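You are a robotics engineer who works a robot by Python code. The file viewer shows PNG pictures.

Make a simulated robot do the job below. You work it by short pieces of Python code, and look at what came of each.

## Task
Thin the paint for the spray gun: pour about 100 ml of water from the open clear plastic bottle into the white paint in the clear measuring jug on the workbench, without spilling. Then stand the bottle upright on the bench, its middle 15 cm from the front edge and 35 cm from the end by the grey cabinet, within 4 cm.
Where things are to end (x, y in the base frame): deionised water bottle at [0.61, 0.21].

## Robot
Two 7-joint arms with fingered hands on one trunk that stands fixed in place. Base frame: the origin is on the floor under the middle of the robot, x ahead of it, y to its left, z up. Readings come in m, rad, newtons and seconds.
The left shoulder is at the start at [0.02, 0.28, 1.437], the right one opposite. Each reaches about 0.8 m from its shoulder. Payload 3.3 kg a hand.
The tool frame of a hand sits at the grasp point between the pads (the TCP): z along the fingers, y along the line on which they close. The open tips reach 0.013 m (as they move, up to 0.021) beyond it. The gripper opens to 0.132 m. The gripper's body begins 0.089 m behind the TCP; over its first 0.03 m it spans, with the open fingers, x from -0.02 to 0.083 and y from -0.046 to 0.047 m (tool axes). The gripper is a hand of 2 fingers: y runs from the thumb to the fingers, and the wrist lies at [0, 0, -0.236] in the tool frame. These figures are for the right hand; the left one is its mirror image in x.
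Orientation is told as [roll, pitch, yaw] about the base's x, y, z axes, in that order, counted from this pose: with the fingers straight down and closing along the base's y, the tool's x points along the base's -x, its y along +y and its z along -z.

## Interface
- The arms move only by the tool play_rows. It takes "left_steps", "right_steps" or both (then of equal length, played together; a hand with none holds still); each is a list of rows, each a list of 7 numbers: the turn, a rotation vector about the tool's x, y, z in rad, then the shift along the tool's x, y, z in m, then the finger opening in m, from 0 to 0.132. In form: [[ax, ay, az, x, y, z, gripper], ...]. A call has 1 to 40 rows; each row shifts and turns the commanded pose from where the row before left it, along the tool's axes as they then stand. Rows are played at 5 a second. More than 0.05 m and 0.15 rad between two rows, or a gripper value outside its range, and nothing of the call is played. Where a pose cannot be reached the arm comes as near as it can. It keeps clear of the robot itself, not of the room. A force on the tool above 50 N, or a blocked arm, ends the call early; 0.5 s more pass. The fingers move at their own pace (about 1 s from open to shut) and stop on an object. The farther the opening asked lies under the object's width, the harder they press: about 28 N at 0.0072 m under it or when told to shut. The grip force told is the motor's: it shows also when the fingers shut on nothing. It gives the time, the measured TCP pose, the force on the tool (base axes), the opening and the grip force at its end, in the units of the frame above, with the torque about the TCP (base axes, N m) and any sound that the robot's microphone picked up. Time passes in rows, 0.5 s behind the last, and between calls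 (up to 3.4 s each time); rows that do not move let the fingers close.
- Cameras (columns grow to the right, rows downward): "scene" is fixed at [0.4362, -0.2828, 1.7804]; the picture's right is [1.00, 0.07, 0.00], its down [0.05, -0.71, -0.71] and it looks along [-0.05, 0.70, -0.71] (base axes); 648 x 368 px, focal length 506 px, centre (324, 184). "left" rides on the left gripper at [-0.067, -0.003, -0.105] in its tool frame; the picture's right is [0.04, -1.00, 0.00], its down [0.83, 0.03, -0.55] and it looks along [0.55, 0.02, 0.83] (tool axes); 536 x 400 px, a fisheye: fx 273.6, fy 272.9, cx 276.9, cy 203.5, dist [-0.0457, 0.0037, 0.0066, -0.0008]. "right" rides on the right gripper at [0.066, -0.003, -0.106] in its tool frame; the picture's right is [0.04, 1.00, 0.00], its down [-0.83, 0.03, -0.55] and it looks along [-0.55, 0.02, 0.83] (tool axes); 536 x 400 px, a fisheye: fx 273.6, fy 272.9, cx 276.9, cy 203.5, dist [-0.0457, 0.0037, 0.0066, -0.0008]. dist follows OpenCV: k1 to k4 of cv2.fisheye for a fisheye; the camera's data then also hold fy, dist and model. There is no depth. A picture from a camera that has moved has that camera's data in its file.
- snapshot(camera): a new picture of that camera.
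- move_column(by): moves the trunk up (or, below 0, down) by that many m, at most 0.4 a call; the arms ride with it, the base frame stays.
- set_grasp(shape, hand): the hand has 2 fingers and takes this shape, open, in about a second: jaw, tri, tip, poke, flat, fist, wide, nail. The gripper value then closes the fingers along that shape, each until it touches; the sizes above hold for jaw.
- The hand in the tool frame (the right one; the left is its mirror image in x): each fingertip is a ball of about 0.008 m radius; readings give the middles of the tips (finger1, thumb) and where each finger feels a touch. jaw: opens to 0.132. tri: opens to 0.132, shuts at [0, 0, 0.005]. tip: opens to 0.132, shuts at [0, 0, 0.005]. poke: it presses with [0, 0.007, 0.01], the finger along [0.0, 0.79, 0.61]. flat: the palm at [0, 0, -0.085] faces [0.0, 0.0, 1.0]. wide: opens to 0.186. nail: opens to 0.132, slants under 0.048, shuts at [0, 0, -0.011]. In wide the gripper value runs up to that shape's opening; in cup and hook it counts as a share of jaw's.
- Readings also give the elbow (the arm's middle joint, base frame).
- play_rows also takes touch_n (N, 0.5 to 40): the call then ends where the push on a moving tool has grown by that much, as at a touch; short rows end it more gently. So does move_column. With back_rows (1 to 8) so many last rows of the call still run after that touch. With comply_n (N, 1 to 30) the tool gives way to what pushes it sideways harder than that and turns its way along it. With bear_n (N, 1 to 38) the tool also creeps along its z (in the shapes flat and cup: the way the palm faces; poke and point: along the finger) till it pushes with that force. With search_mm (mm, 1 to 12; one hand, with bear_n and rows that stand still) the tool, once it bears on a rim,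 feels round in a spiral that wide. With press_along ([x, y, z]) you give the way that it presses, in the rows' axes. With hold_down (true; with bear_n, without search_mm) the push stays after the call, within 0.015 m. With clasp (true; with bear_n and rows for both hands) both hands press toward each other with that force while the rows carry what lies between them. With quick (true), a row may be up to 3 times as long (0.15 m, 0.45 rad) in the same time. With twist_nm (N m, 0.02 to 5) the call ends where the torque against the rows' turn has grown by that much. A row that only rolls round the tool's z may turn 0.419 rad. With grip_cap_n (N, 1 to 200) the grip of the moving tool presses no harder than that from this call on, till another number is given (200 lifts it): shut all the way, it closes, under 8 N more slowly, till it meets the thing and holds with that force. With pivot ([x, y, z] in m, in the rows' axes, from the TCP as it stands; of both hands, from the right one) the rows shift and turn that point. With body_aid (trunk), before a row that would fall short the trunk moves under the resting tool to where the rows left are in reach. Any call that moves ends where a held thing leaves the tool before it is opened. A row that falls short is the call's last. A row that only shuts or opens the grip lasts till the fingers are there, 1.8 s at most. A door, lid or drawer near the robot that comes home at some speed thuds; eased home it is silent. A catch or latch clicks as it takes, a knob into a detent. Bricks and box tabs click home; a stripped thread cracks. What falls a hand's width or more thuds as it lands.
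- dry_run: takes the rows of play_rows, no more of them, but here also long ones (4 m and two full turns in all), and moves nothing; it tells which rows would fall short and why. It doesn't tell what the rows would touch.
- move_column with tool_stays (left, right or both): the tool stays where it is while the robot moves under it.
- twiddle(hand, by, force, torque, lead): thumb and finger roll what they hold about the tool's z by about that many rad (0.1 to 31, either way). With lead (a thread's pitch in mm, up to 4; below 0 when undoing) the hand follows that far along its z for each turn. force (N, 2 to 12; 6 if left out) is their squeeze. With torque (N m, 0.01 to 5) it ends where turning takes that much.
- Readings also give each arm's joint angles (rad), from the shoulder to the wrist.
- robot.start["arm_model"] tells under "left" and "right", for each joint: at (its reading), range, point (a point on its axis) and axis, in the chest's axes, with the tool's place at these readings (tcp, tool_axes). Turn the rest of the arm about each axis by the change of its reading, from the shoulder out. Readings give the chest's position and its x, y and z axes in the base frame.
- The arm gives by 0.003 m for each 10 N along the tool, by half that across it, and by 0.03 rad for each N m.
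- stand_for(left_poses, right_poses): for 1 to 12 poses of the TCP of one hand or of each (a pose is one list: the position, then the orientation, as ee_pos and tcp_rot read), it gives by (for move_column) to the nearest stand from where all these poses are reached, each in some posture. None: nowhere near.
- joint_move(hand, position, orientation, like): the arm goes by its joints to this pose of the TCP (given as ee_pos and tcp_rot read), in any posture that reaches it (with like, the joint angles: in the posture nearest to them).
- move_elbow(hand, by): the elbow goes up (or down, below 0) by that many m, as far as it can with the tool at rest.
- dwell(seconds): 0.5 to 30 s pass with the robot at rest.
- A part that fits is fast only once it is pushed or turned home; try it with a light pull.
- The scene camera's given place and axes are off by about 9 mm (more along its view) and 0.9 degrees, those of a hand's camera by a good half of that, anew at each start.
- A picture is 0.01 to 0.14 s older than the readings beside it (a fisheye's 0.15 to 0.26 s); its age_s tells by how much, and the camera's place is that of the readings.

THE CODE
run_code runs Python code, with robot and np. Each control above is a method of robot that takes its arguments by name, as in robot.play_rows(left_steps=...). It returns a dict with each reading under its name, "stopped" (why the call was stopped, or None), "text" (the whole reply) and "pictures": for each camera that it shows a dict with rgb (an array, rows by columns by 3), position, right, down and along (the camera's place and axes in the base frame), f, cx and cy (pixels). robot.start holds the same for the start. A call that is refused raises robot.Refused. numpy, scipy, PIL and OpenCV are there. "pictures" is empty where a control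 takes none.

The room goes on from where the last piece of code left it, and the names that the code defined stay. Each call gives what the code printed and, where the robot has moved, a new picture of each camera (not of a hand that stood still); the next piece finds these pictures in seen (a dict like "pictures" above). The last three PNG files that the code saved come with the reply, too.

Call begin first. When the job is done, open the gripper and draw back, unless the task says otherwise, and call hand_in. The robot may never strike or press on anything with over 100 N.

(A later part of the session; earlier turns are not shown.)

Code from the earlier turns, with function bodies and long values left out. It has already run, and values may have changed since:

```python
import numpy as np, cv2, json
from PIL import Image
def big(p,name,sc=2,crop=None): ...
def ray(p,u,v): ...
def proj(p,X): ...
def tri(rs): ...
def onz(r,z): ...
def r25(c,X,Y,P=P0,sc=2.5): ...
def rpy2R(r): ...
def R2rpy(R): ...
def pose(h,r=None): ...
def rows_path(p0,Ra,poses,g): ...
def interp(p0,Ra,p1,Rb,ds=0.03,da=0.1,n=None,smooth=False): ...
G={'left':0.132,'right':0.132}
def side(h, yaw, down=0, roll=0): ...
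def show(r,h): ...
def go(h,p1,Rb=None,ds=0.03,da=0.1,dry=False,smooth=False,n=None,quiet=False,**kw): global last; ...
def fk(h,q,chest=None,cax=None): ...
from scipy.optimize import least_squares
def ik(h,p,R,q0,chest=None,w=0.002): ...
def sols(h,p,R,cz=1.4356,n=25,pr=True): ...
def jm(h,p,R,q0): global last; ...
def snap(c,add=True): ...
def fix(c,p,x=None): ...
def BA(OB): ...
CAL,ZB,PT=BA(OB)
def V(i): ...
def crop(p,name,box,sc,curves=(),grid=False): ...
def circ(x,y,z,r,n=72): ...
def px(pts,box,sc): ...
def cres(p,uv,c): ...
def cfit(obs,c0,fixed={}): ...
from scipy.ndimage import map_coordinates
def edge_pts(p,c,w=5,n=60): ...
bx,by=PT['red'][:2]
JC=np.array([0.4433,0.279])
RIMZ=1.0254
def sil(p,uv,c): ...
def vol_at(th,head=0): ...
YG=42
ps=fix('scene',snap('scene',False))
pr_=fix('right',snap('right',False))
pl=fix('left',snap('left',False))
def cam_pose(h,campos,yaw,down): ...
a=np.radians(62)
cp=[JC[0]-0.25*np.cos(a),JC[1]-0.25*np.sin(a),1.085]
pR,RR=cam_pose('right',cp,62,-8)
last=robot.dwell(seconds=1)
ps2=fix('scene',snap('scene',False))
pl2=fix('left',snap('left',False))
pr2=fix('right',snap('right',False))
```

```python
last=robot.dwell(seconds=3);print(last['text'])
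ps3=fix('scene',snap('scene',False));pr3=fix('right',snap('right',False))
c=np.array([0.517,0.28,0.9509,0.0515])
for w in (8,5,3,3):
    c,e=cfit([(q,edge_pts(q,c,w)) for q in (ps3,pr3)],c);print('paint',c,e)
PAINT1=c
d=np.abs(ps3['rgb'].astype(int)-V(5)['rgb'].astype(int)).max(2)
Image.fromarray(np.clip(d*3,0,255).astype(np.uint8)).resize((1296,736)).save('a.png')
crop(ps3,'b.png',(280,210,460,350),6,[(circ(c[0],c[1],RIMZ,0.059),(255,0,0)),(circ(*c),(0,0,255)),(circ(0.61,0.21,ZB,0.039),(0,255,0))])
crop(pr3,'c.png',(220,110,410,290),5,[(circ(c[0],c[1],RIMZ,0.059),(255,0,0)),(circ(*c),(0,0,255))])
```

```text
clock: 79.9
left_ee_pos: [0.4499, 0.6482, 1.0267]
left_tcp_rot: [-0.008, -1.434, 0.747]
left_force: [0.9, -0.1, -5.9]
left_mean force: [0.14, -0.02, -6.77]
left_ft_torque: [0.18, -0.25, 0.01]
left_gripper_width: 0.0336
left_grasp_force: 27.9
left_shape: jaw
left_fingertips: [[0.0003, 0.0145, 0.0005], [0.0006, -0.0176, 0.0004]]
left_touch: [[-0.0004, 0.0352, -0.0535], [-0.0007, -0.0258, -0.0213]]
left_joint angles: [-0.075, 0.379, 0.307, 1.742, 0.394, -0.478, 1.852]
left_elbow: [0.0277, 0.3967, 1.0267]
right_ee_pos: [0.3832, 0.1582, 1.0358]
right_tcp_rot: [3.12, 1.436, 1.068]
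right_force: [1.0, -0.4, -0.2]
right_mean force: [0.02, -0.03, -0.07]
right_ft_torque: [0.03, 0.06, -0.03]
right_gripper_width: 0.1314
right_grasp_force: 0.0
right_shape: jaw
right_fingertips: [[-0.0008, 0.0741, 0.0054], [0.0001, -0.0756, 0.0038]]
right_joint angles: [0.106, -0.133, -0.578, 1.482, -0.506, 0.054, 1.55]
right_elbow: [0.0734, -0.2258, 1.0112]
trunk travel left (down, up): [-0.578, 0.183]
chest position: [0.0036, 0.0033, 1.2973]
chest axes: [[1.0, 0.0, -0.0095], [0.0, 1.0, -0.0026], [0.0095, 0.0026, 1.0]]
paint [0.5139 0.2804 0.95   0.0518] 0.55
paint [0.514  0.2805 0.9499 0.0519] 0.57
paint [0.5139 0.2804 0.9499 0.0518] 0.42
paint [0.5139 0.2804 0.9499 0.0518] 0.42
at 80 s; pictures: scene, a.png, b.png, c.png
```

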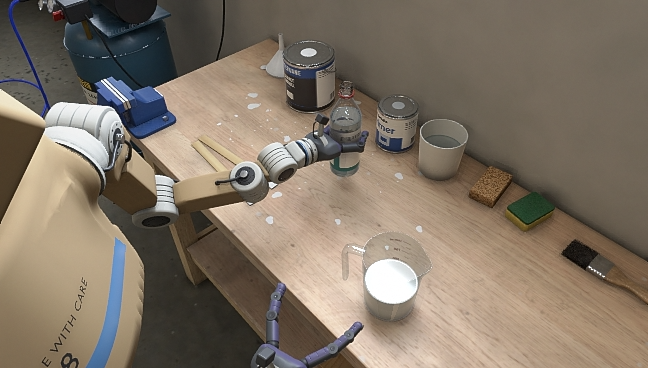

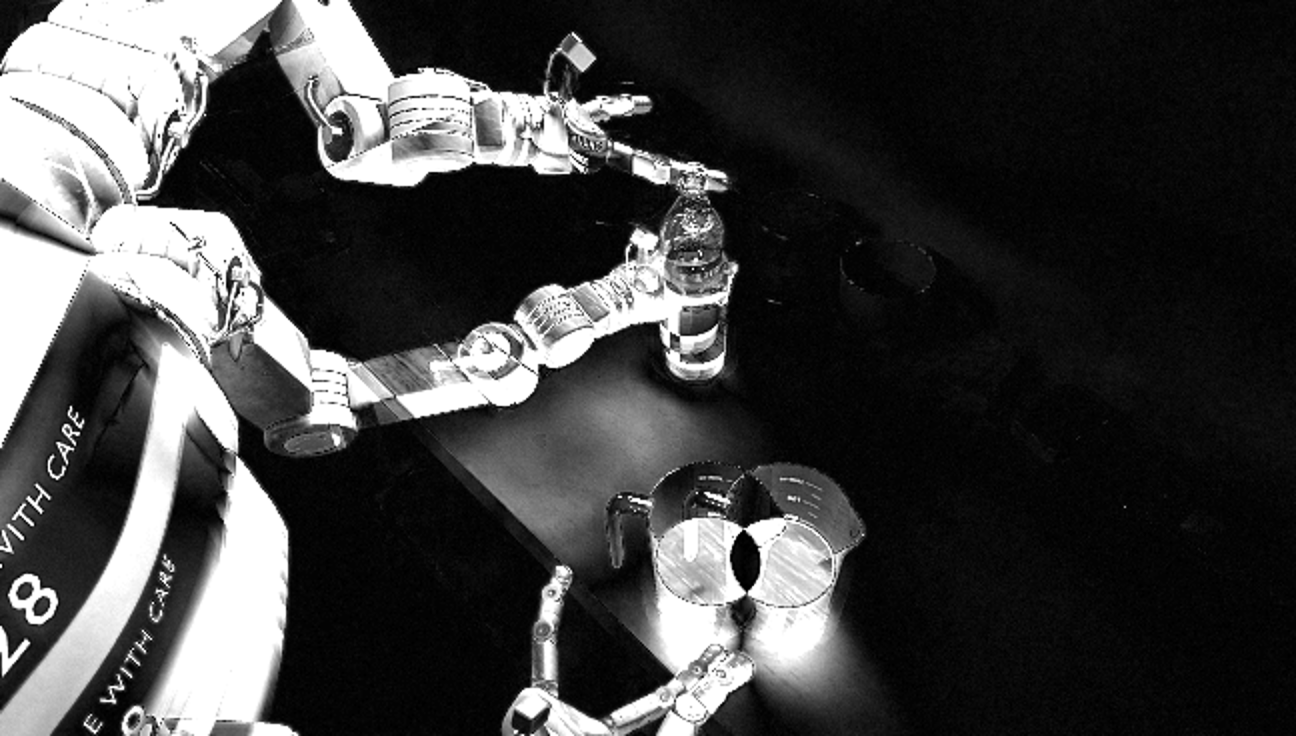

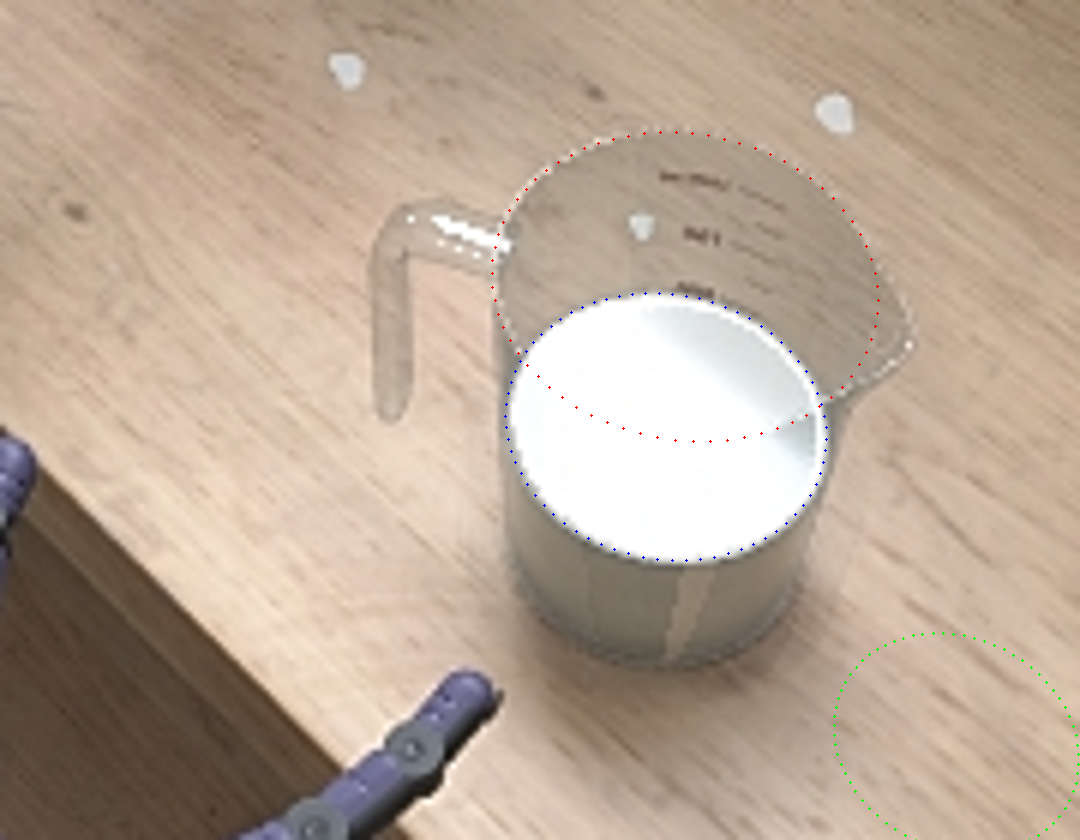

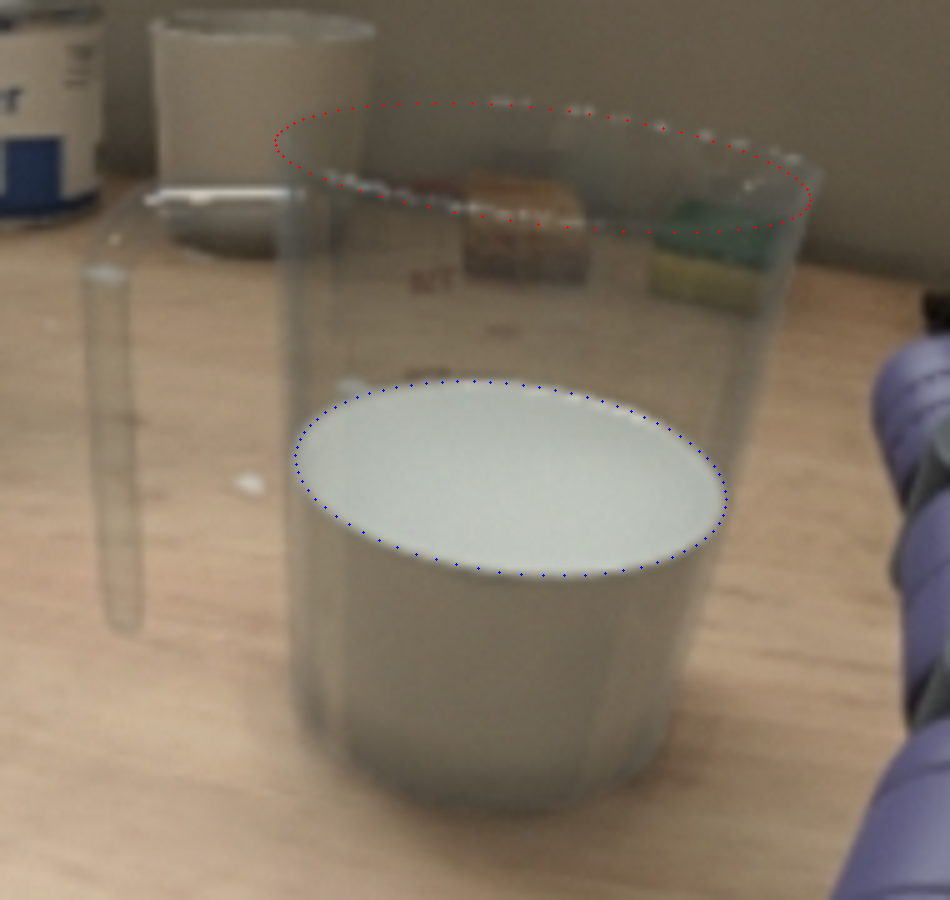

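```python
JC=PAINT1[:2].copy()
YP=20
Rp=side('left',YP,8)
d110=np.array([np.cos(np.radians(YP+90)),np.sin(np.radians(YP+90)),0])
pb=np.r_[JC,1.04]+0.17*d110
go('left',pb+Rp[:,2]*0.043,Rp,ds=0.012,da=0.04,smooth=True,dry=True)
go('left',pb+Rp[:,2]*0.043,Rp,ds=0.012,da=0.04,smooth=True)
Wb=[]
for i in range(2):
    last=robot.dwell(seconds=10);Wb.append(last['left_mean force'])
print(Wb)
ps4=fix('scene',snap('scene',False));pl4=fix('left',snap('left',False));pr4=fix('right',snap('right',False));pose4=pose('left')
crop(ps4,'a.png',(310,105,400,240),7.5)
crop(pr4,'b.png',(160,0,300,210),5)
```

```text
every row is in reach
left fingertips at the last pose, as now bent (base frame): [[0.49, 0.468, 1.034], [0.501, 0.437, 1.034]]
left pos [0.494, 0.4542, 1.0359] rot [-0.002, -1.434, 0.349] F [0.4, -0.9, -6.6] T [0.07, -0.32, 0.03] w 0.0326 gf 28.5 q [-0.133, 0.262, 0.068, 1.995, 0.302, -0.497, 1.742] el [0.0099, 0.3568, 1.0147] stop None
  err [-0.0018 -0.0005  0.0019] 0.0035
[[0.0, -0.01, -6.68], [-0.07, 0.04, -6.77]]
at 105 s; pictures: scene, left, a.png, b.png
```

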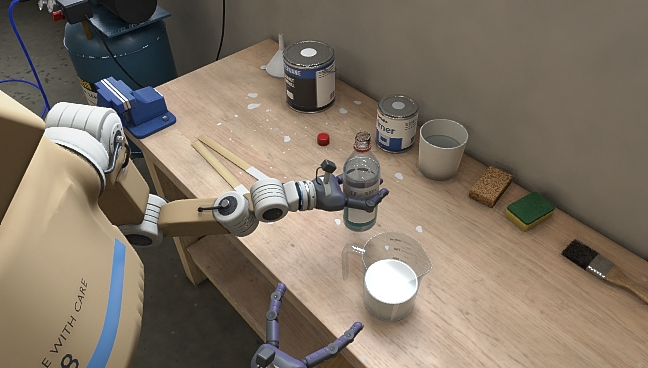

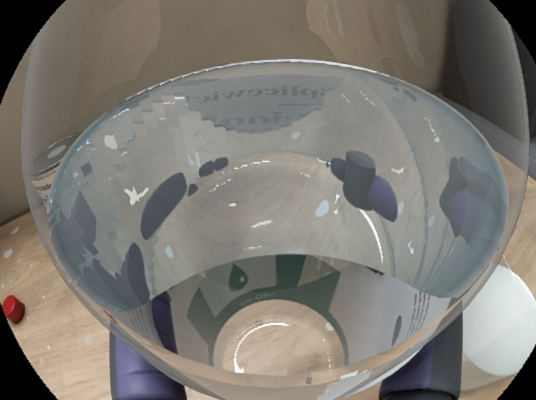

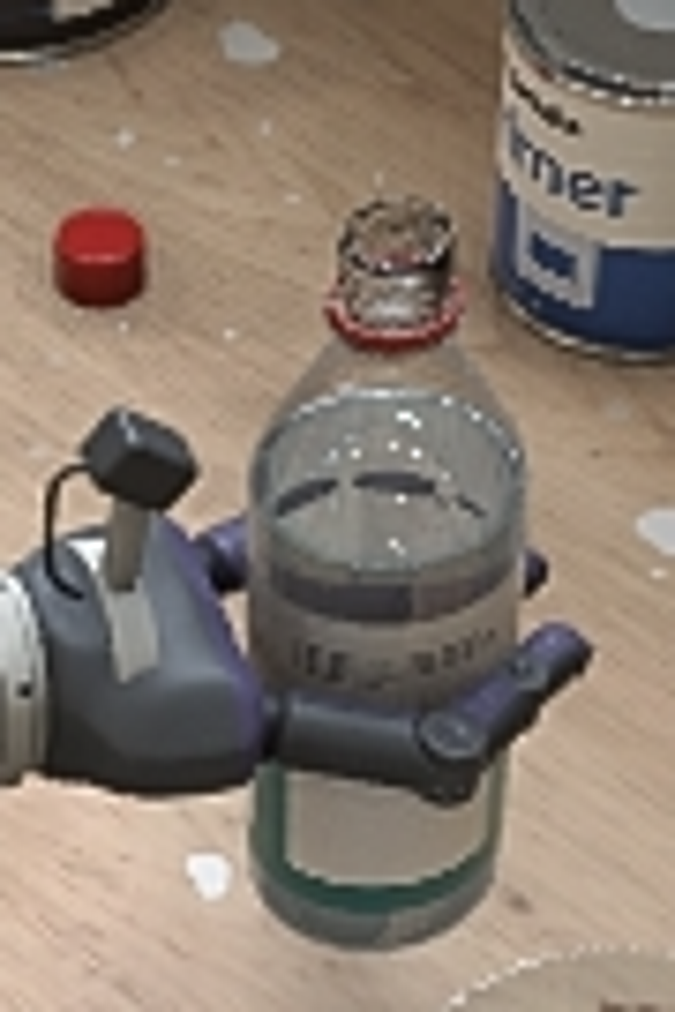

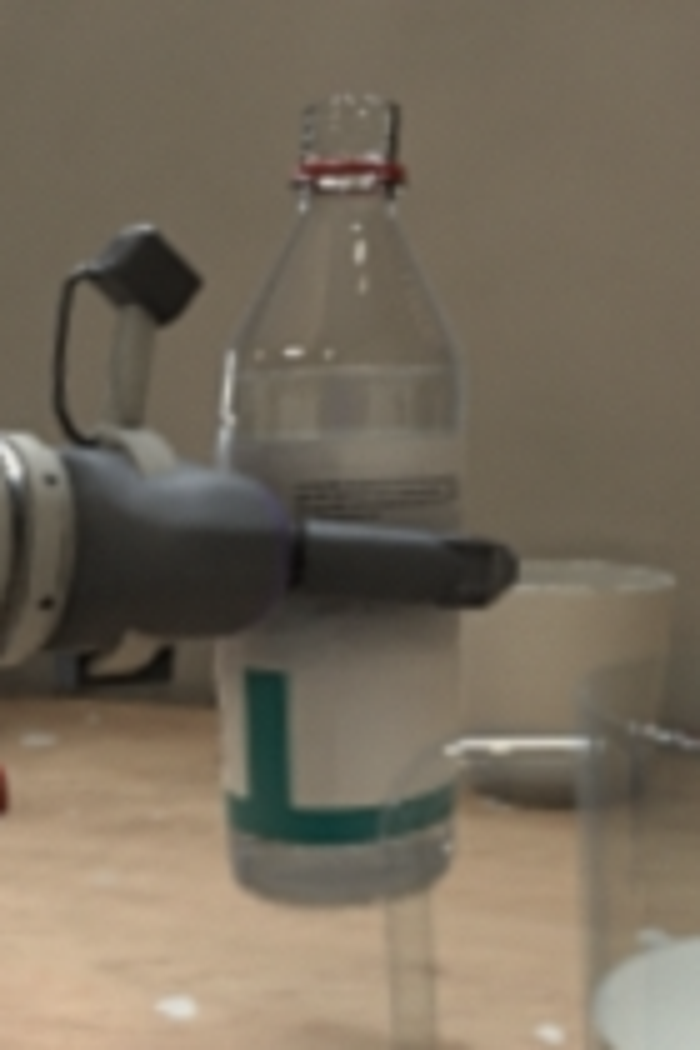

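```python
def bcirc(base,ax,h,r,n=72):
    e1=np.cross(ax,[0.3,0.9,0.1]);e1/=np.linalg.norm(e1);e2=np.cross(ax,e1);t=np.linspace(0,2*np.pi,n,endpoint=False)
    return base+ax*h+r*(np.cos(t)[:,None]*e1+np.sin(t)[:,None]*e2)
def cres2(p,uv,C3):
    C=proj(p,C3);n=len(C);d=np.linalg.norm(uv[:,None]-C[None],axis=2);i=d.argmin(1)
    t=C[(i+1)%n]-C[i-1];t/=np.linalg.norm(t,axis=1)[:,None];e=uv-C[i]
    return t[:,0]*e[:,1]-t[:,1]*e[:,0]
def raydist(p,uv,base,ax):
    o,d=ray(p,*uv);n=np.cross(d,ax);return abs((base-o)@n)/np.linalg.norm(n)
def bfit(pts,circs,sils,base0,ax0):
    e1=np.cross(ax0,[0.3,0.9,0.1]);e1/=np.linalg.norm(e1);e2=np.cross(ax0,e1)
    def un(x):
        a=ax0+x[3]*e1*5+x[4]*e2*5;return base0+x[:3],a/np.linalg.norm(a)
    def f(x):
        b,a=un(x);r=[]
        for p,uv,h in pts: r+=list(proj(p,b+a*h)[0]-uv)
        for p,uv,h,rad in circs: r+=list(cres2(p,uv,bcirc(b,a,h,rad,720)))
        for p,uvs in sils: r+=[(raydist(p,uv,b,a)-0.0387)*800 for uv in uvs]
        return np.array(r)
    o=least_squares(f,np.full(5,1e-3),x_scale=1e-3,diff_step=1e-2);print('rms',o.fun.std().round(2));return un(o.x)
A=lambda q:px(q,(310,105),7.5);B=lambda q:px(q,(160,0),5)
base,ax=bfit([(ps4,A([(398,236)])[0],0.2416),(ps4,A([(395,302)])[0],0.2187),(pr4,B([(351,104)])[0],0.2416),(pr4,B([(351,173)])[0],0.2187)],
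 [(ps4,A([(265,872),(310,903),(370,915),(440,900),(485,868)]),0.024,0.039),(pr4,B([(240,833),(290,843),(350,844),(430,832)]),0.024,0.039)],
 [(ps4,A([(248,560),(250,820),(521,560),(503,800)])),(pr4,B([(220,440),(219,670),(224,800),(467,440),(461,650),(456,790)]))],
 np.array([0.456,0.44,0.935]),np.array([0,0,1.]))
print(base,ax)
p,R=pose4;BT=R.T@(base-p);AT=R.T@ax;print('tool frame base',BT,'axis',AT,'mouth',BT+AT*0.2416)
def outline(b,a): return [(bcirc(b,a,h,r,48),(255,255,0)) for h,r in ((0.024,0.039),(0.139,0.039),(0.2187,0.017),(0.2416,0.0138))]
crop(ps4,'a.png',(310,105,400,240),7.5,outline(base,ax))
crop(pr4,'b.png',(160,0,300,210),5,outline(base,ax))
```

```text
rms 1.09
[0.4533 0.4446 0.94  ] [-0.006  -0.0354  0.9994]
tool frame base [ 0.1005  0.0047 -0.0282] axis [-0.9876 -0.0315 -0.1538] mouth [-0.1381 -0.003  -0.0654]
at 105 s; pictures: a.png, b.png
```

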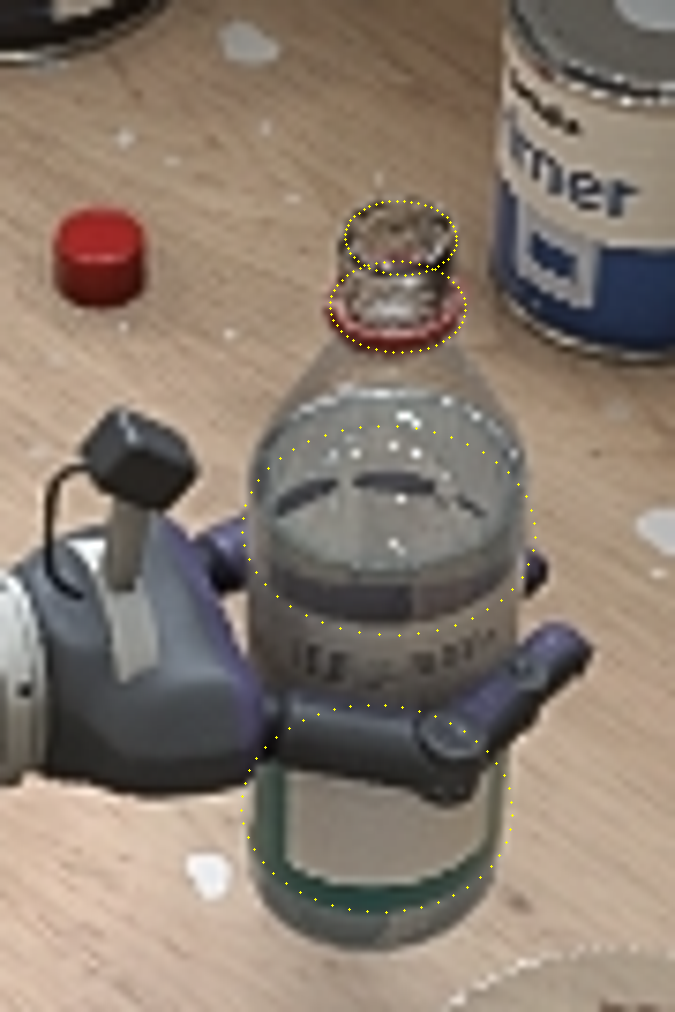

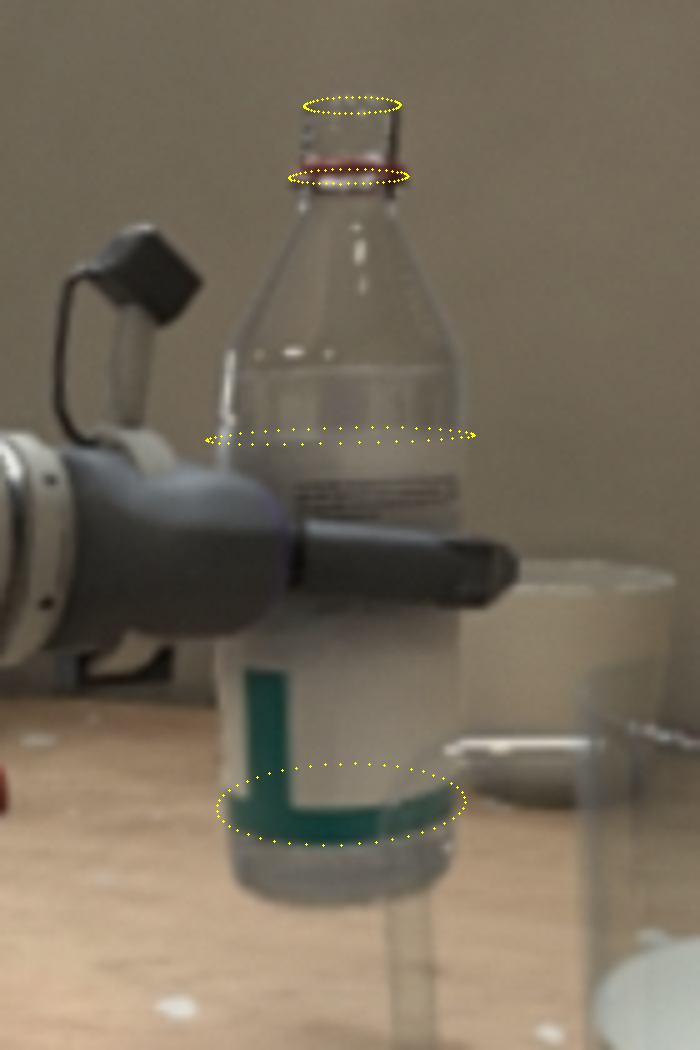

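```python
def unroll(p,b,a,name=None,sc=0.0004):
    c=b+a*0.12;v=c-p['position'];v-=a*(v@a);v/=np.linalg.norm(v);e=np.cross(v,a)
    xs,hs=np.meshgrid(np.arange(-0.06,0.06,sc),np.arange(0.26,-0.03,-sc))
    X=b+xs[...,None]*e+hs[...,None]*a
    uv=proj(p,X.reshape(-1,3)).reshape(xs.shape+(2,)).astype(np.float32)
    im=cv2.remap(p['rgb'],uv[...,0],uv[...,1],cv2.INTER_CUBIC)
    for x in (-0.0387,0.0387):
        im[::6,int((x+0.06)/sc)]=(255,0,0)
    return im
up=np.array([0,0,1.]);b0=np.array([bx,by,ZB])
Image.fromarray(np.hstack([unroll(V(5),b0,up),unroll(ps4,base,ax),unroll(V(6),b0,up),unroll(pr4,base,ax),unroll(V(11),b0,up)])).save('a.png')
```

```text
at 105 s; pictures: a.png
```

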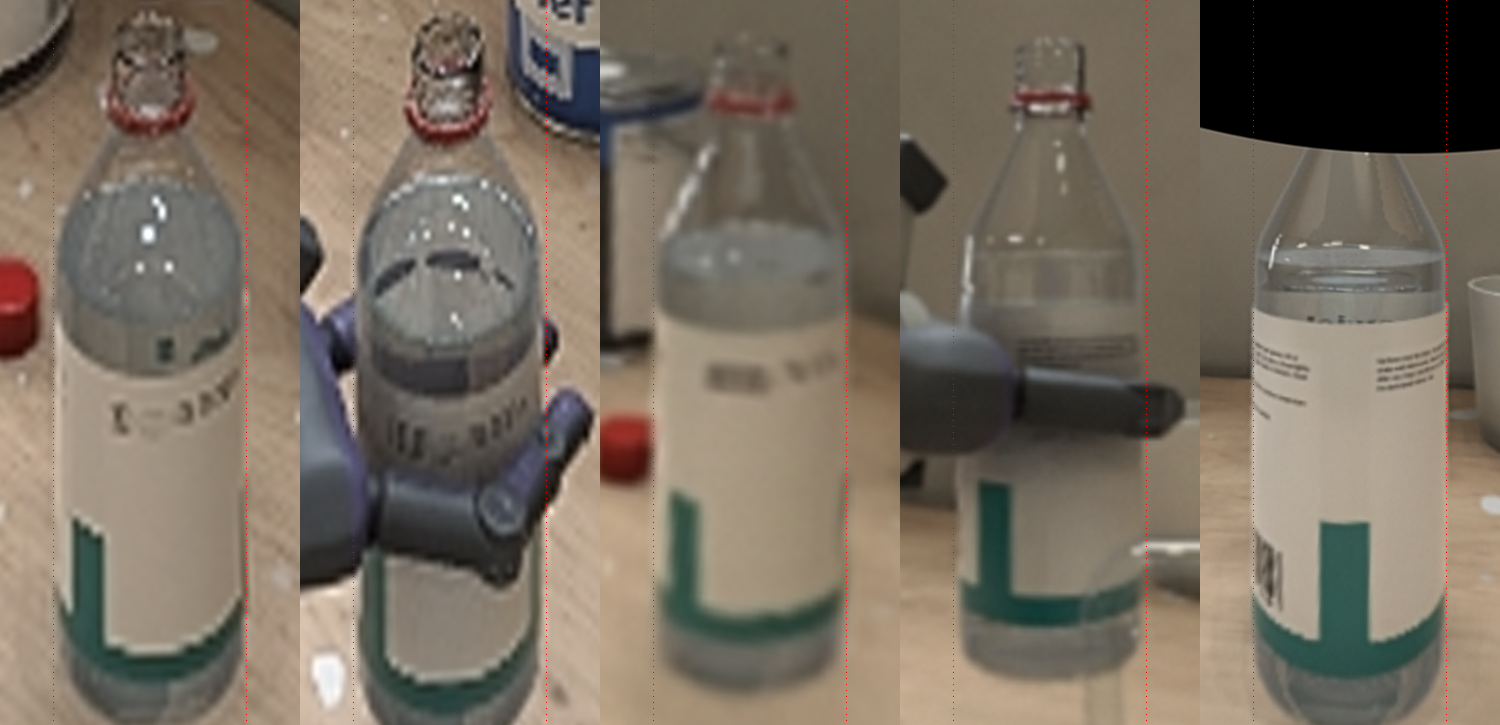

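```python
base,ax=bfit([(ps4,A([(398,236)])[0],0.2416),(ps4,A([(395,302)])[0],0.2187),(pr4,B([(351,104)])[0],0.2416),(pr4,B([(351,173)])[0],0.2187)],
 [(ps4,A([(265,872),(310,903),(370,915),(440,900),(485,868)]),0.024,0.0368),(pr4,B([(240,833),(290,843),(350,844),(430,832)]),0.024,0.0368)],
 [],np.array([0.456,0.44,0.935]),np.array([0,0,1.]))
p,R=pose4;BT=R.T@(base-p);AT=R.T@ax;print(base,ax,'tool frame base',BT,'axis',AT,'mouth',BT+AT*0.2416)
def bframe_tool():
    u=np.array([0,-1.,0]);u-=AT*(u@AT);u/=np.linalg.norm(u);return np.c_[u,np.cross(AT,u),AT]
def tool_for(lip,th,phi):
    th,phi=np.radians([th,phi]);d=np.array([np.cos(phi),np.sin(phi),0])
    w=d*np.sin(th)+up*np.cos(th);u=d*np.cos(th)-up*np.sin(th)
    Bw=np.c_[u,np.cross(w,u),w];Bt=bframe_tool();R=Bw@Bt.T
    lip_t=BT+AT*0.2416+Bt[:,0]*0.013
    return np.array(lip)-R@lip_t,R
def bottle_now(r=None):
    p,R=pose('left',r);return p+R@BT,R@AT
OZ=np.array([0,0.012,0.15,0.16,0.17,0.185,0.20,0.21,0.214,0.222,0.224,0.2416]);OR=np.array([0.032,0.038,0.038,0.037,0.034,0.026,0.018,0.015,0.0175,0.0175,0.014,0.014])
def body_pts(p,R):
    b,a=p+R@BT,R@AT
    bot=np.vstack([bcirc(b,a,h,np.interp(h,OZ,OR),24) for h in np.linspace(0,0.2416,50)])
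    cam=np.array([[x,y,z] for x in(-0.092,-0.075,-0.055) for y in(-0.02,0,0.02) for z in(-0.135,-0.115,-0.095)])
    fing=np.array([[x,sg*y,z] for x in(-0.012,0.012) for sg in(-1,1) for y,z in((0.047,-0.12),(0.047,-0.09),(0.06,-0.065),(0.072,-0.04),(0.055,-0.015),(0.03,0.01))])
    return bot,p+cam@R.T,p+fing@R.T
def jug_pts():
    pts=[circ(*JC,z,0.049+(z-ZB)/0.145*0.011,90) for z in np.linspace(ZB,RIMZ,20)]
    hd=np.array([np.cos(np.radians(171)),np.sin(np.radians(171))])
    pts.append(np.array([np.r_[JC+hd*r,1.02] for r in np.linspace(.06,.102,8)]+[np.r_[JC+hd*.102,z] for z in np.linspace(.91,1.02,12)]+[np.r_[JC-hd*r,1.022] for r in (.065,.073)]))
    return np.vstack(pts)
from scipy.spatial import cKDTree
JT=cKDTree(jug_pts())
PHI=YP-90;dp=np.array([np.cos(np.radians(PHI)),np.sin(np.radians(PHI)),0])
TH=[0,20,40,55,65,72,76,80,84]
BACK=[0.157,0.115,0.07,0.04,0.024,0.018,0.016,0.016,0.016]
HT=[0.156,0.13,0.098,0.072,0.054,0.044,0.039,0.034,0.030]
from scipy.interpolate import PchipInterpolator as Pc
def pour_pose(th):
    lip=np.r_[JC,RIMZ]-dp*Pc(TH,BACK)(th)+up*Pc(TH,HT)(th);return tool_for(lip,th,PHI)
for th in [0,10,20,30,40,50,60,65,70,73,76,80,84]:
    p,R=pour_pose(th);bp=body_pts(p,R)
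    print(th,p,[JT.query(x)[0].min().round(3) for x in bp],'minz',min(x[:,2].min() for x in bp).round(3))
p0,Ra=pose('left')
rows=rows_path(p0,Ra,[pour_pose(t) for t in np.linspace(0,84,29)],G['left'])
print(robot.dry_run(left_steps=rows)['text'])
```

```text
rms 0.3
[0.4513 0.439  0.9402] [ 0.0019 -0.0124  0.9999] tool frame base [ 0.1008  0.0001 -0.032 ] axis [-0.9902 -0.0126 -0.1388] mouth [-0.1384 -0.0029 -0.0655]
0 [0.4983 0.4568 1.0352] [np.float64(0.072), np.float64(0.125), np.float64(0.039)] minz 0.94
10 [0.4967 0.461  1.0276] [np.float64(0.075), np.float64(0.112), np.float64(0.043)] minz 0.928
20 [0.4959 0.4635 1.0228] [np.float64(0.071), np.float64(0.099), np.float64(0.045)] minz 0.922
30 [0.4961 0.4629 1.0204] [np.float64(0.061), np.float64(0.086), np.float64(0.048)] minz 0.921
40 [0.497  0.4602 1.0205] [np.float64(0.049), np.float64(0.071), np.float64(0.051)] minz 0.926
50 [0.4985 0.4561 1.023 ] [np.float64(0.036), np.float64(0.055), np.float64(0.054)] minz 0.936
60 [0.5004 0.4509 1.0273] [np.float64(0.024), np.float64(0.041), np.float64(0.057)] minz 0.951
65 [0.5013 0.4487 1.0304] [np.float64(0.019), np.float64(0.034), np.float64(0.06)] minz 0.96
70 [0.5016 0.4478 1.0353] [np.float64(0.016), np.float64(0.029), np.float64(0.064)] minz 0.966
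73 [0.5017 0.4475 1.0388] [np.float64(0.015), np.float64(0.027), np.float64(0.067)] minz 0.968
76 [0.5017 0.4475 1.0427] [np.float64(0.015), np.float64(0.025), np.float64(0.069)] minz 0.971
80 [0.5013 0.4486 1.0479] [np.float64(0.015), np.float64(0.023), np.float64(0.074)] minz 0.976
84 [0.5011 0.4491 1.0541] [np.float64(0.015), np.float64(0.022), np.float64(0.078)] minz 0.982
every row is in reach
left fingertips at the last pose, as now bent (base frame): [[0.503, 0.451, 1.068], [0.503, 0.447, 1.035]]
at 105 s; pictures: scene
```

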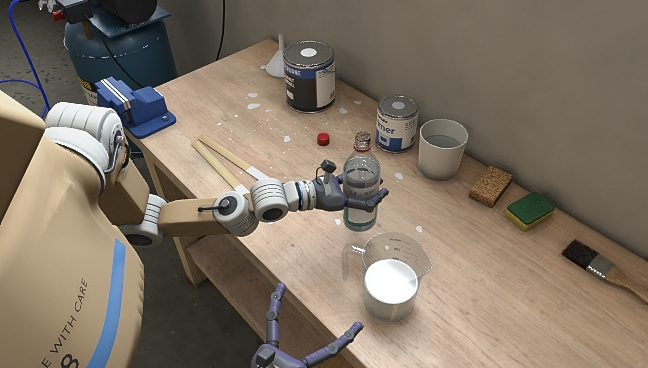

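```python
def jug_check(p,c):
    cc,e=cfit([(p,edge_pts(p,c,5))],c,{2:c[2]});return cc,e
cc,e=jug_check(fix('scene',snap('scene',False)),PAINT1);print(cc,e)
assert np.linalg.norm(cc[:2]-JC)<0.004
def tilt(ths,**kw):
    global last,THN
    p0,Ra=pose('left')
    rows=rows_path(p0,Ra,[pour_pose(t) for t in ths],G['left'])
    last=robot.play_rows(left_steps=rows,**kw);THN=ths[-1]
    return last
def ease(a,b,n): return a+(b-a)*(1-np.cos(np.pi*np.arange(1,n+1)/n))/2
tilt(ease(0,55,32));show(last,'left')
last=robot.dwell(seconds=2);print(last['left_mean force'],last['left_touch'])
def look(box_s=(330,170,450,330),box_r=(170,50,410,290)):
    ps=fix('scene',snap('scene',False));pr=fix('right',snap('right',False));b,a=bottle_now()
    print('tilt',np.degrees(np.arccos(a[2])).round(2),'mouth',b+a*.2416)
    ol=[(bcirc(b,a,h,r,32),(255,255,0)) for h,r in ((0.024,0.037),(0.2187,0.017),(0.2416,0.0138))]+[(circ(*JC,RIMZ,0.059,40),(255,0,0))]
    crop(ps,'a.png',box_s,6,ol);crop(pr,'b.png',box_r,4.5,ol);return ps,pr
ps5,pr5=look()
```

```text
[0.5144 0.2797 0.9499 0.0517] 0.63
left pos [0.5003, 0.4534, 1.0237] rot [1.468, -0.615, -1.048] F [0.4, 0.1, -6.7] T [0.01, -0.33, 0.0] w 0.0323 gf 28.1 q [-0.061, 0.286, -0.168, 1.878, 0.658, -0.394, 0.717] el [0.0295, 0.3588, 1.013] stop None
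[-0.15, 0.21, -6.62] [[0.0, 0.0352, -0.0556], [-0.0003, -0.0259, -0.0205]]
tilt 55.07 mouth [0.4991 0.3247 1.1064]
at 114 s; pictures: scene, left, a.png, b.png
```

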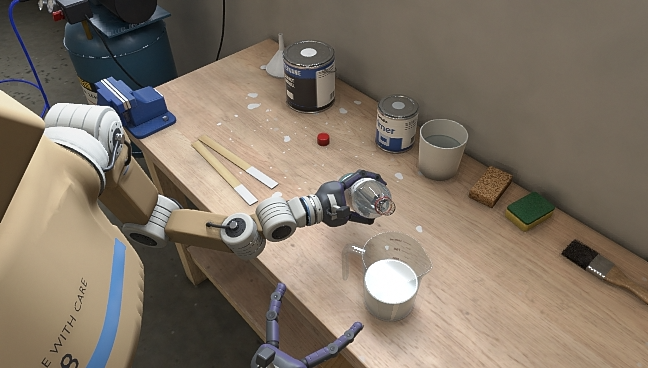

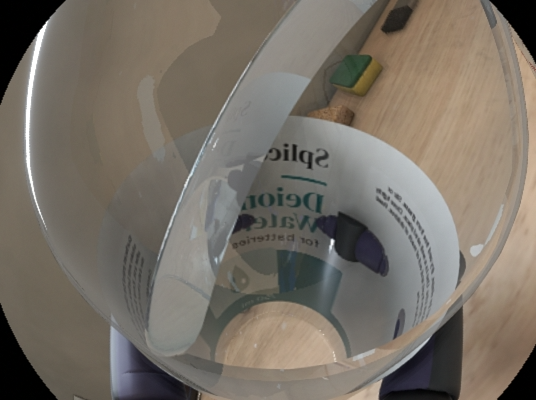

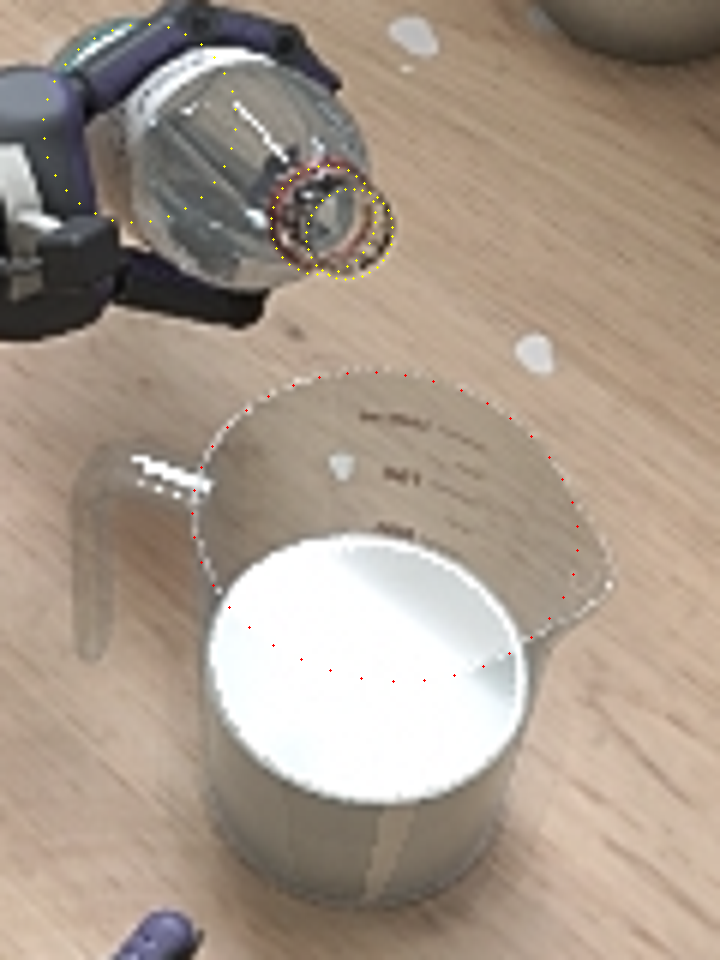

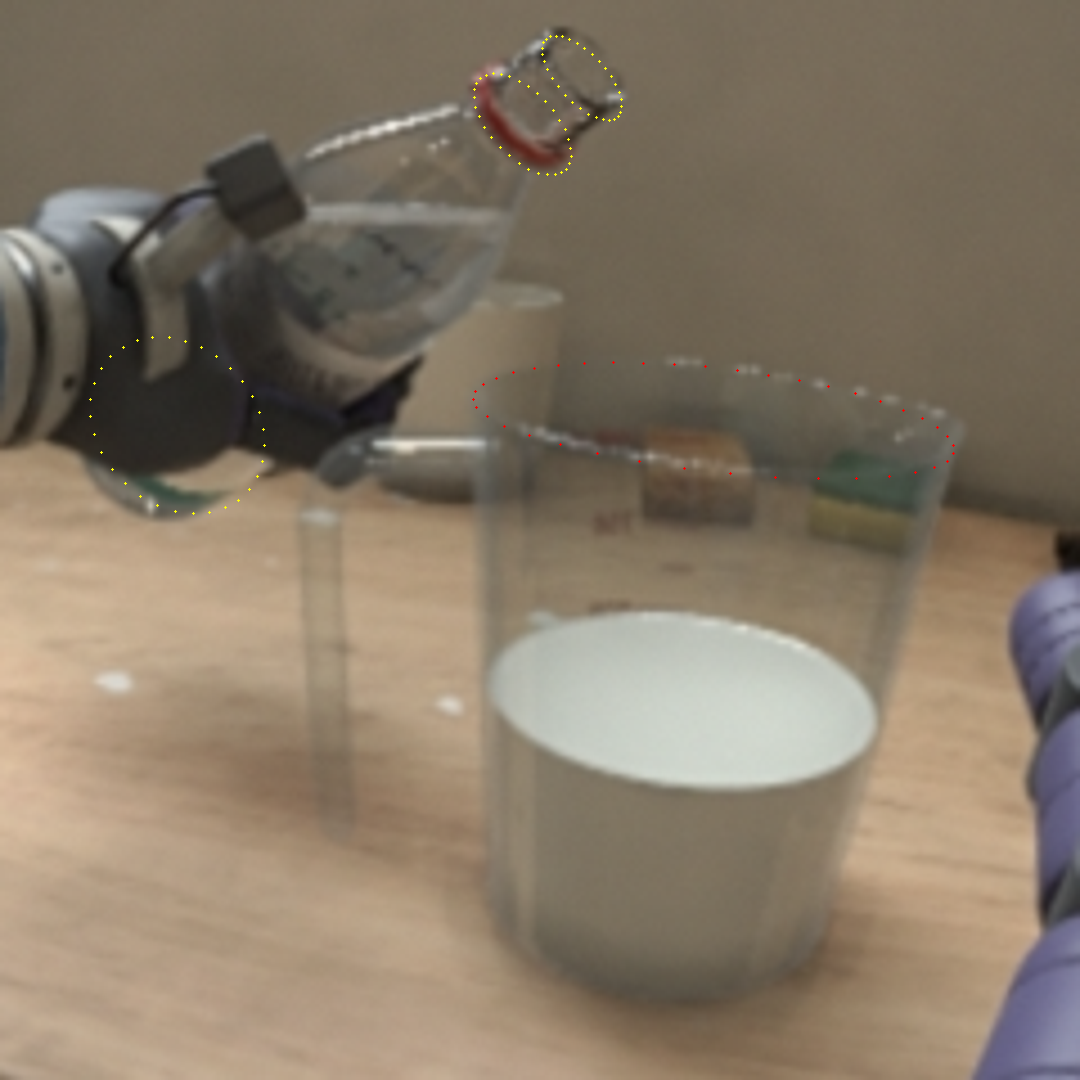

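```python
KT=0.085
def level(p,c0):
    g=p['rgb'][:,:,2].astype(float);zs=np.arange(-0.004,0.03,0.0002);sc=[]
    for dz_ in zs:
        C=proj(p,circ(c0[0],c0[1],c0[2]+dz_,c0[3]+KT*dz_,120));t=np.roll(C,-1,0)-np.roll(C,1,0);n=np.c_[t[:,1],-t[:,0]];n/=np.linalg.norm(n,axis=1)[:,None]
        if ((C-C.mean(0))*n).sum()<0: n=-n
        a=C-0.9*n;b=C+0.9*n
        sc.append(np.mean(map_coordinates(g,[a[:,1],a[:,0]],order=1)-map_coordinates(g,[b[:,1],b[:,0]],order=1)))
    sc=np.array(sc);i=sc.argmax();lo,hi=max(0,i-6),min(len(zs),i+7)
    k=np.polyfit(zs[lo:hi]-zs[i],sc[lo:hi],2);return zs[i]-k[1]/2/k[0],sc[i]
def ml(h): 
    r0=0.0517;r1=r0+KT*h;return np.pi*h*(r0*r0+r0*r1+r1*r1)/3*1e6
C0={}
for c,p in (('scene',ps5),('right',pr5)):
    cc=PAINT1
    for it in range(2): cc,e=cfit([(p,edge_pts(p,cc,3,120))],cc,{2:0.95})
    C0[c]=cc;print(c,cc,e,level(p,cc))
H0={c:level(p,C0[c])[0] for c,p in (('scene',ps5),('right',pr5))}
def gauge(c,p=None):
    p=p or fix(c,snap(c,False));h,sc=level(p,C0[c]);return round(ml(h-H0[c]),1),round(sc),p
print(gauge('scene',ps4)[:2],gauge('right',pr4)[:2],gauge('scene',ps3)[:2],gauge('right',pr3)[:2])
tilt(ease(55,69,14));show(last,'left')
last=robot.dwell(seconds=2);print(last['left_mean force'],last['left_touch'])
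ps6,pr6=look();print(gauge('scene',ps6)[:2],gauge('right',pr6)[:2])
```

```text
scene [0.5145 0.2797 0.95   0.0516] 0.3 (np.float64(0.0001740539125379713), np.float64(115.75817835112778))
right [0.5136 0.2806 0.95   0.0519] 0.31 (np.float64(7.462031126392541e-05), np.float64(54.19963737760822))
(np.float64(-0.5), 115) (np.float64(-0.1), 53) (np.float64(-0.5), 108) (np.float64(0.4), 52)
left pos [0.502, 0.4477, 1.0345] rot [1.513, -0.378, -1.076] F [0.3, 1.3, -6.8] T [0.06, -0.3, 0.03] w 0.0312 gf 27.4 q [-0.044, 0.3, -0.216, 1.881, 0.721, -0.379, 0.466] el [0.0329, 0.3626, 1.0143] stop None
[-0.13, -0.05, -6.65] [[-0.0001, 0.0297, -0.0243], [0.0, -0.027, -0.0212]]
tilt 68.98 mouth [0.5048 0.3036 1.0862]
(np.float64(-0.3), 116) (np.float64(0.1), 47)
at 119 s; pictures: scene, left, a.png, b.png
```

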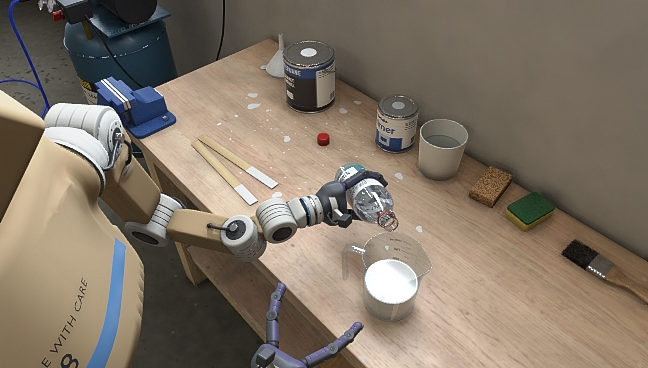

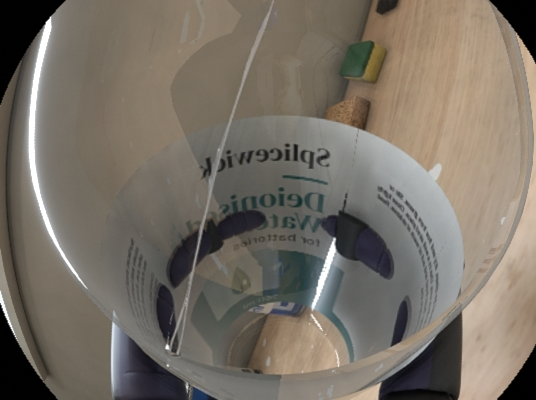

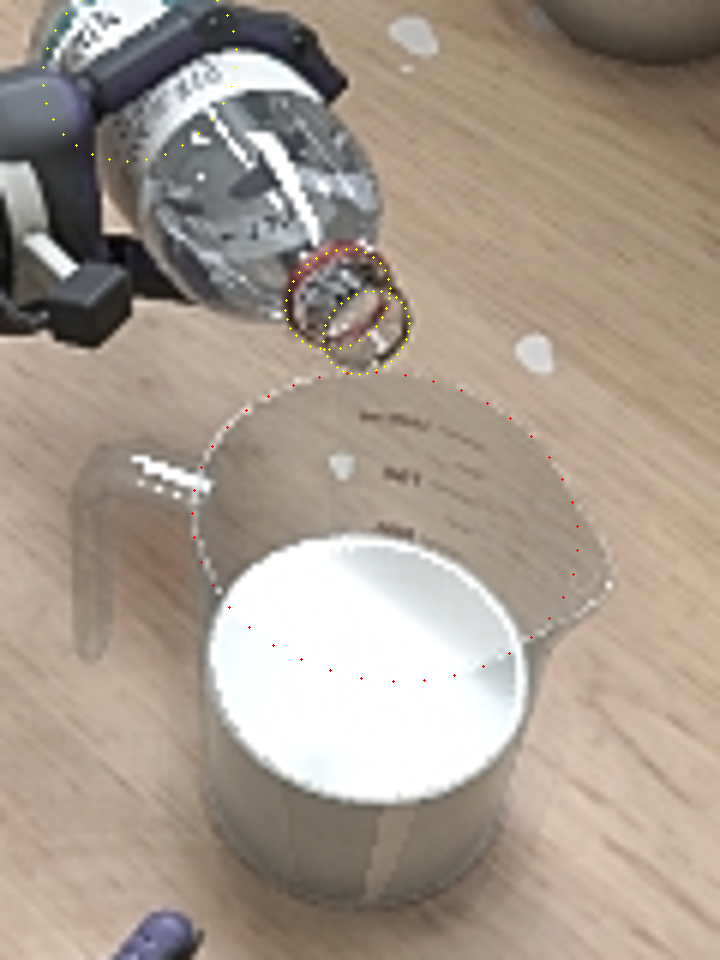

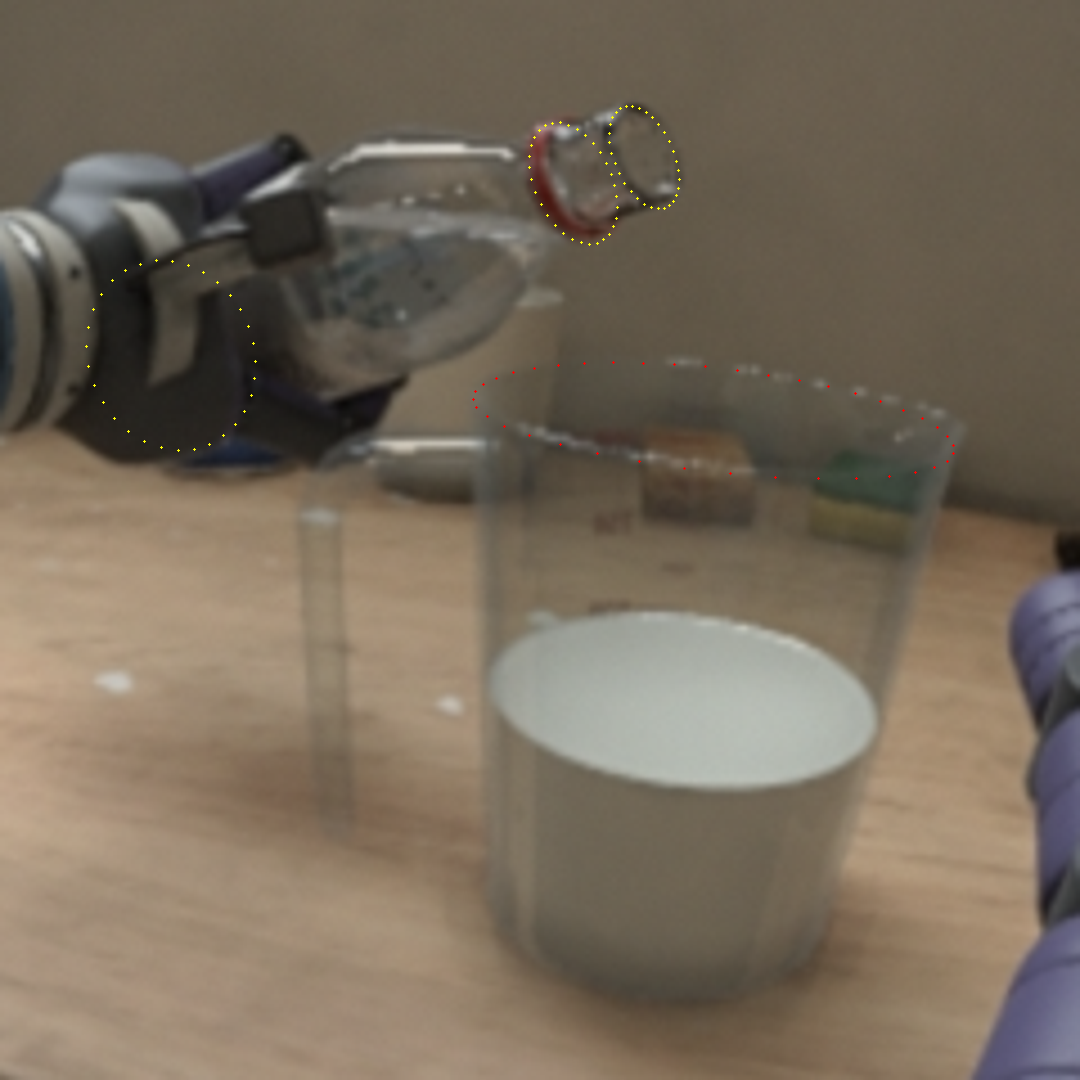

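```python
LOG=[]
def pour(th_start,th_max,stop_ml,lead=1.0,tmax=25,minrate=5):
    global last
    v,sc,_=gauge('scene');assert sc>85,('jug moved?',sc)
    tilt(ease(THN,th_start,8));t0=last['clock'];prev=None;why='time'
    try:
        for it in range(60):
            r=robot.snapshot(camera='right');t=r.get('clock');p=fix('right',r['pictures']['right'])
            v,sc,_=gauge('right',p);t=t if t is not None else t0+0.6*it
            LOG.append((t,THN,v,sc,p))
            rate=0 if prev is None else (v-prev[1])/max(t-prev[0],0.2)
            print(round(t,2),round(THN,2),v,sc,round(rate,1))
            if sc<22: why='edge lost';break
            if v+max(rate,0)*lead>=stop_ml: why='level';break
            if t-t0>tmax: break
            if prev is not None and rate<minrate and THN<th_max:
                tilt([THN+0.35,min(THN+0.7,th_max)])
            prev=(t,v)
    finally:
        tilt(ease(THN,68,5))
    print('stop',why,last['clock'],last['stopped'])
pour(77,80,50)
last=robot.dwell(seconds=6);print(last['left_mean force'],last['text'][-200:])
ps7,pr7=look();print(gauge('scene',ps7)[:2],gauge('right',pr7)[:2])
sel=[LOG[i] for i in np.linspace(0,len(LOG)-1,6).astype(int)]
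ims=[crop(l[4],None,(250,60,400,260),3) for l in sel]
Image.fromarray(np.vstack([np.hstack(ims[:3]),np.hstack(ims[3:])])).save('c.png')
```

```text
121.1 77.0 -0.2 41 0
121.7 77.0 -4.9 38 -7.8
122.3 77.7 -1.5 38 5.7
122.9 77.7 0.7 42 3.7
123.5 78.4 8.7 39 13.3
124.1 78.4 11.3 43 4.3
124.7 79.1 19.6 44 13.8
125.3 79.1 22.8 41 5.3
125.9 79.1 27.2 44 7.3
126.5 79.1 30.5 45 5.5
127.1 79.1 32.5 40 3.3
127.7 79.8 39.8 43 12.2
stop level 134.0 None
[-0.04, -0.03, -6.13] ght_elbow: [0.0725, -0.227, 1.0148]
trunk travel left (down, up): [-0.578, 0.183]
chest position: [0.0053, 0.0017, 1.2958]
chest axes: [[1.0, 0.0, -0.0097], [0.0, 1.0, -0.0018], [0.0097, 0.0018, 1.0]]
tilt 67.8 mouth [0.5053 0.3059 1.0854]
(np.float64(52.2), 115) (np.float64(52.0), 51)
at 140 s; pictures: scene, a.png, b.png, c.png
```

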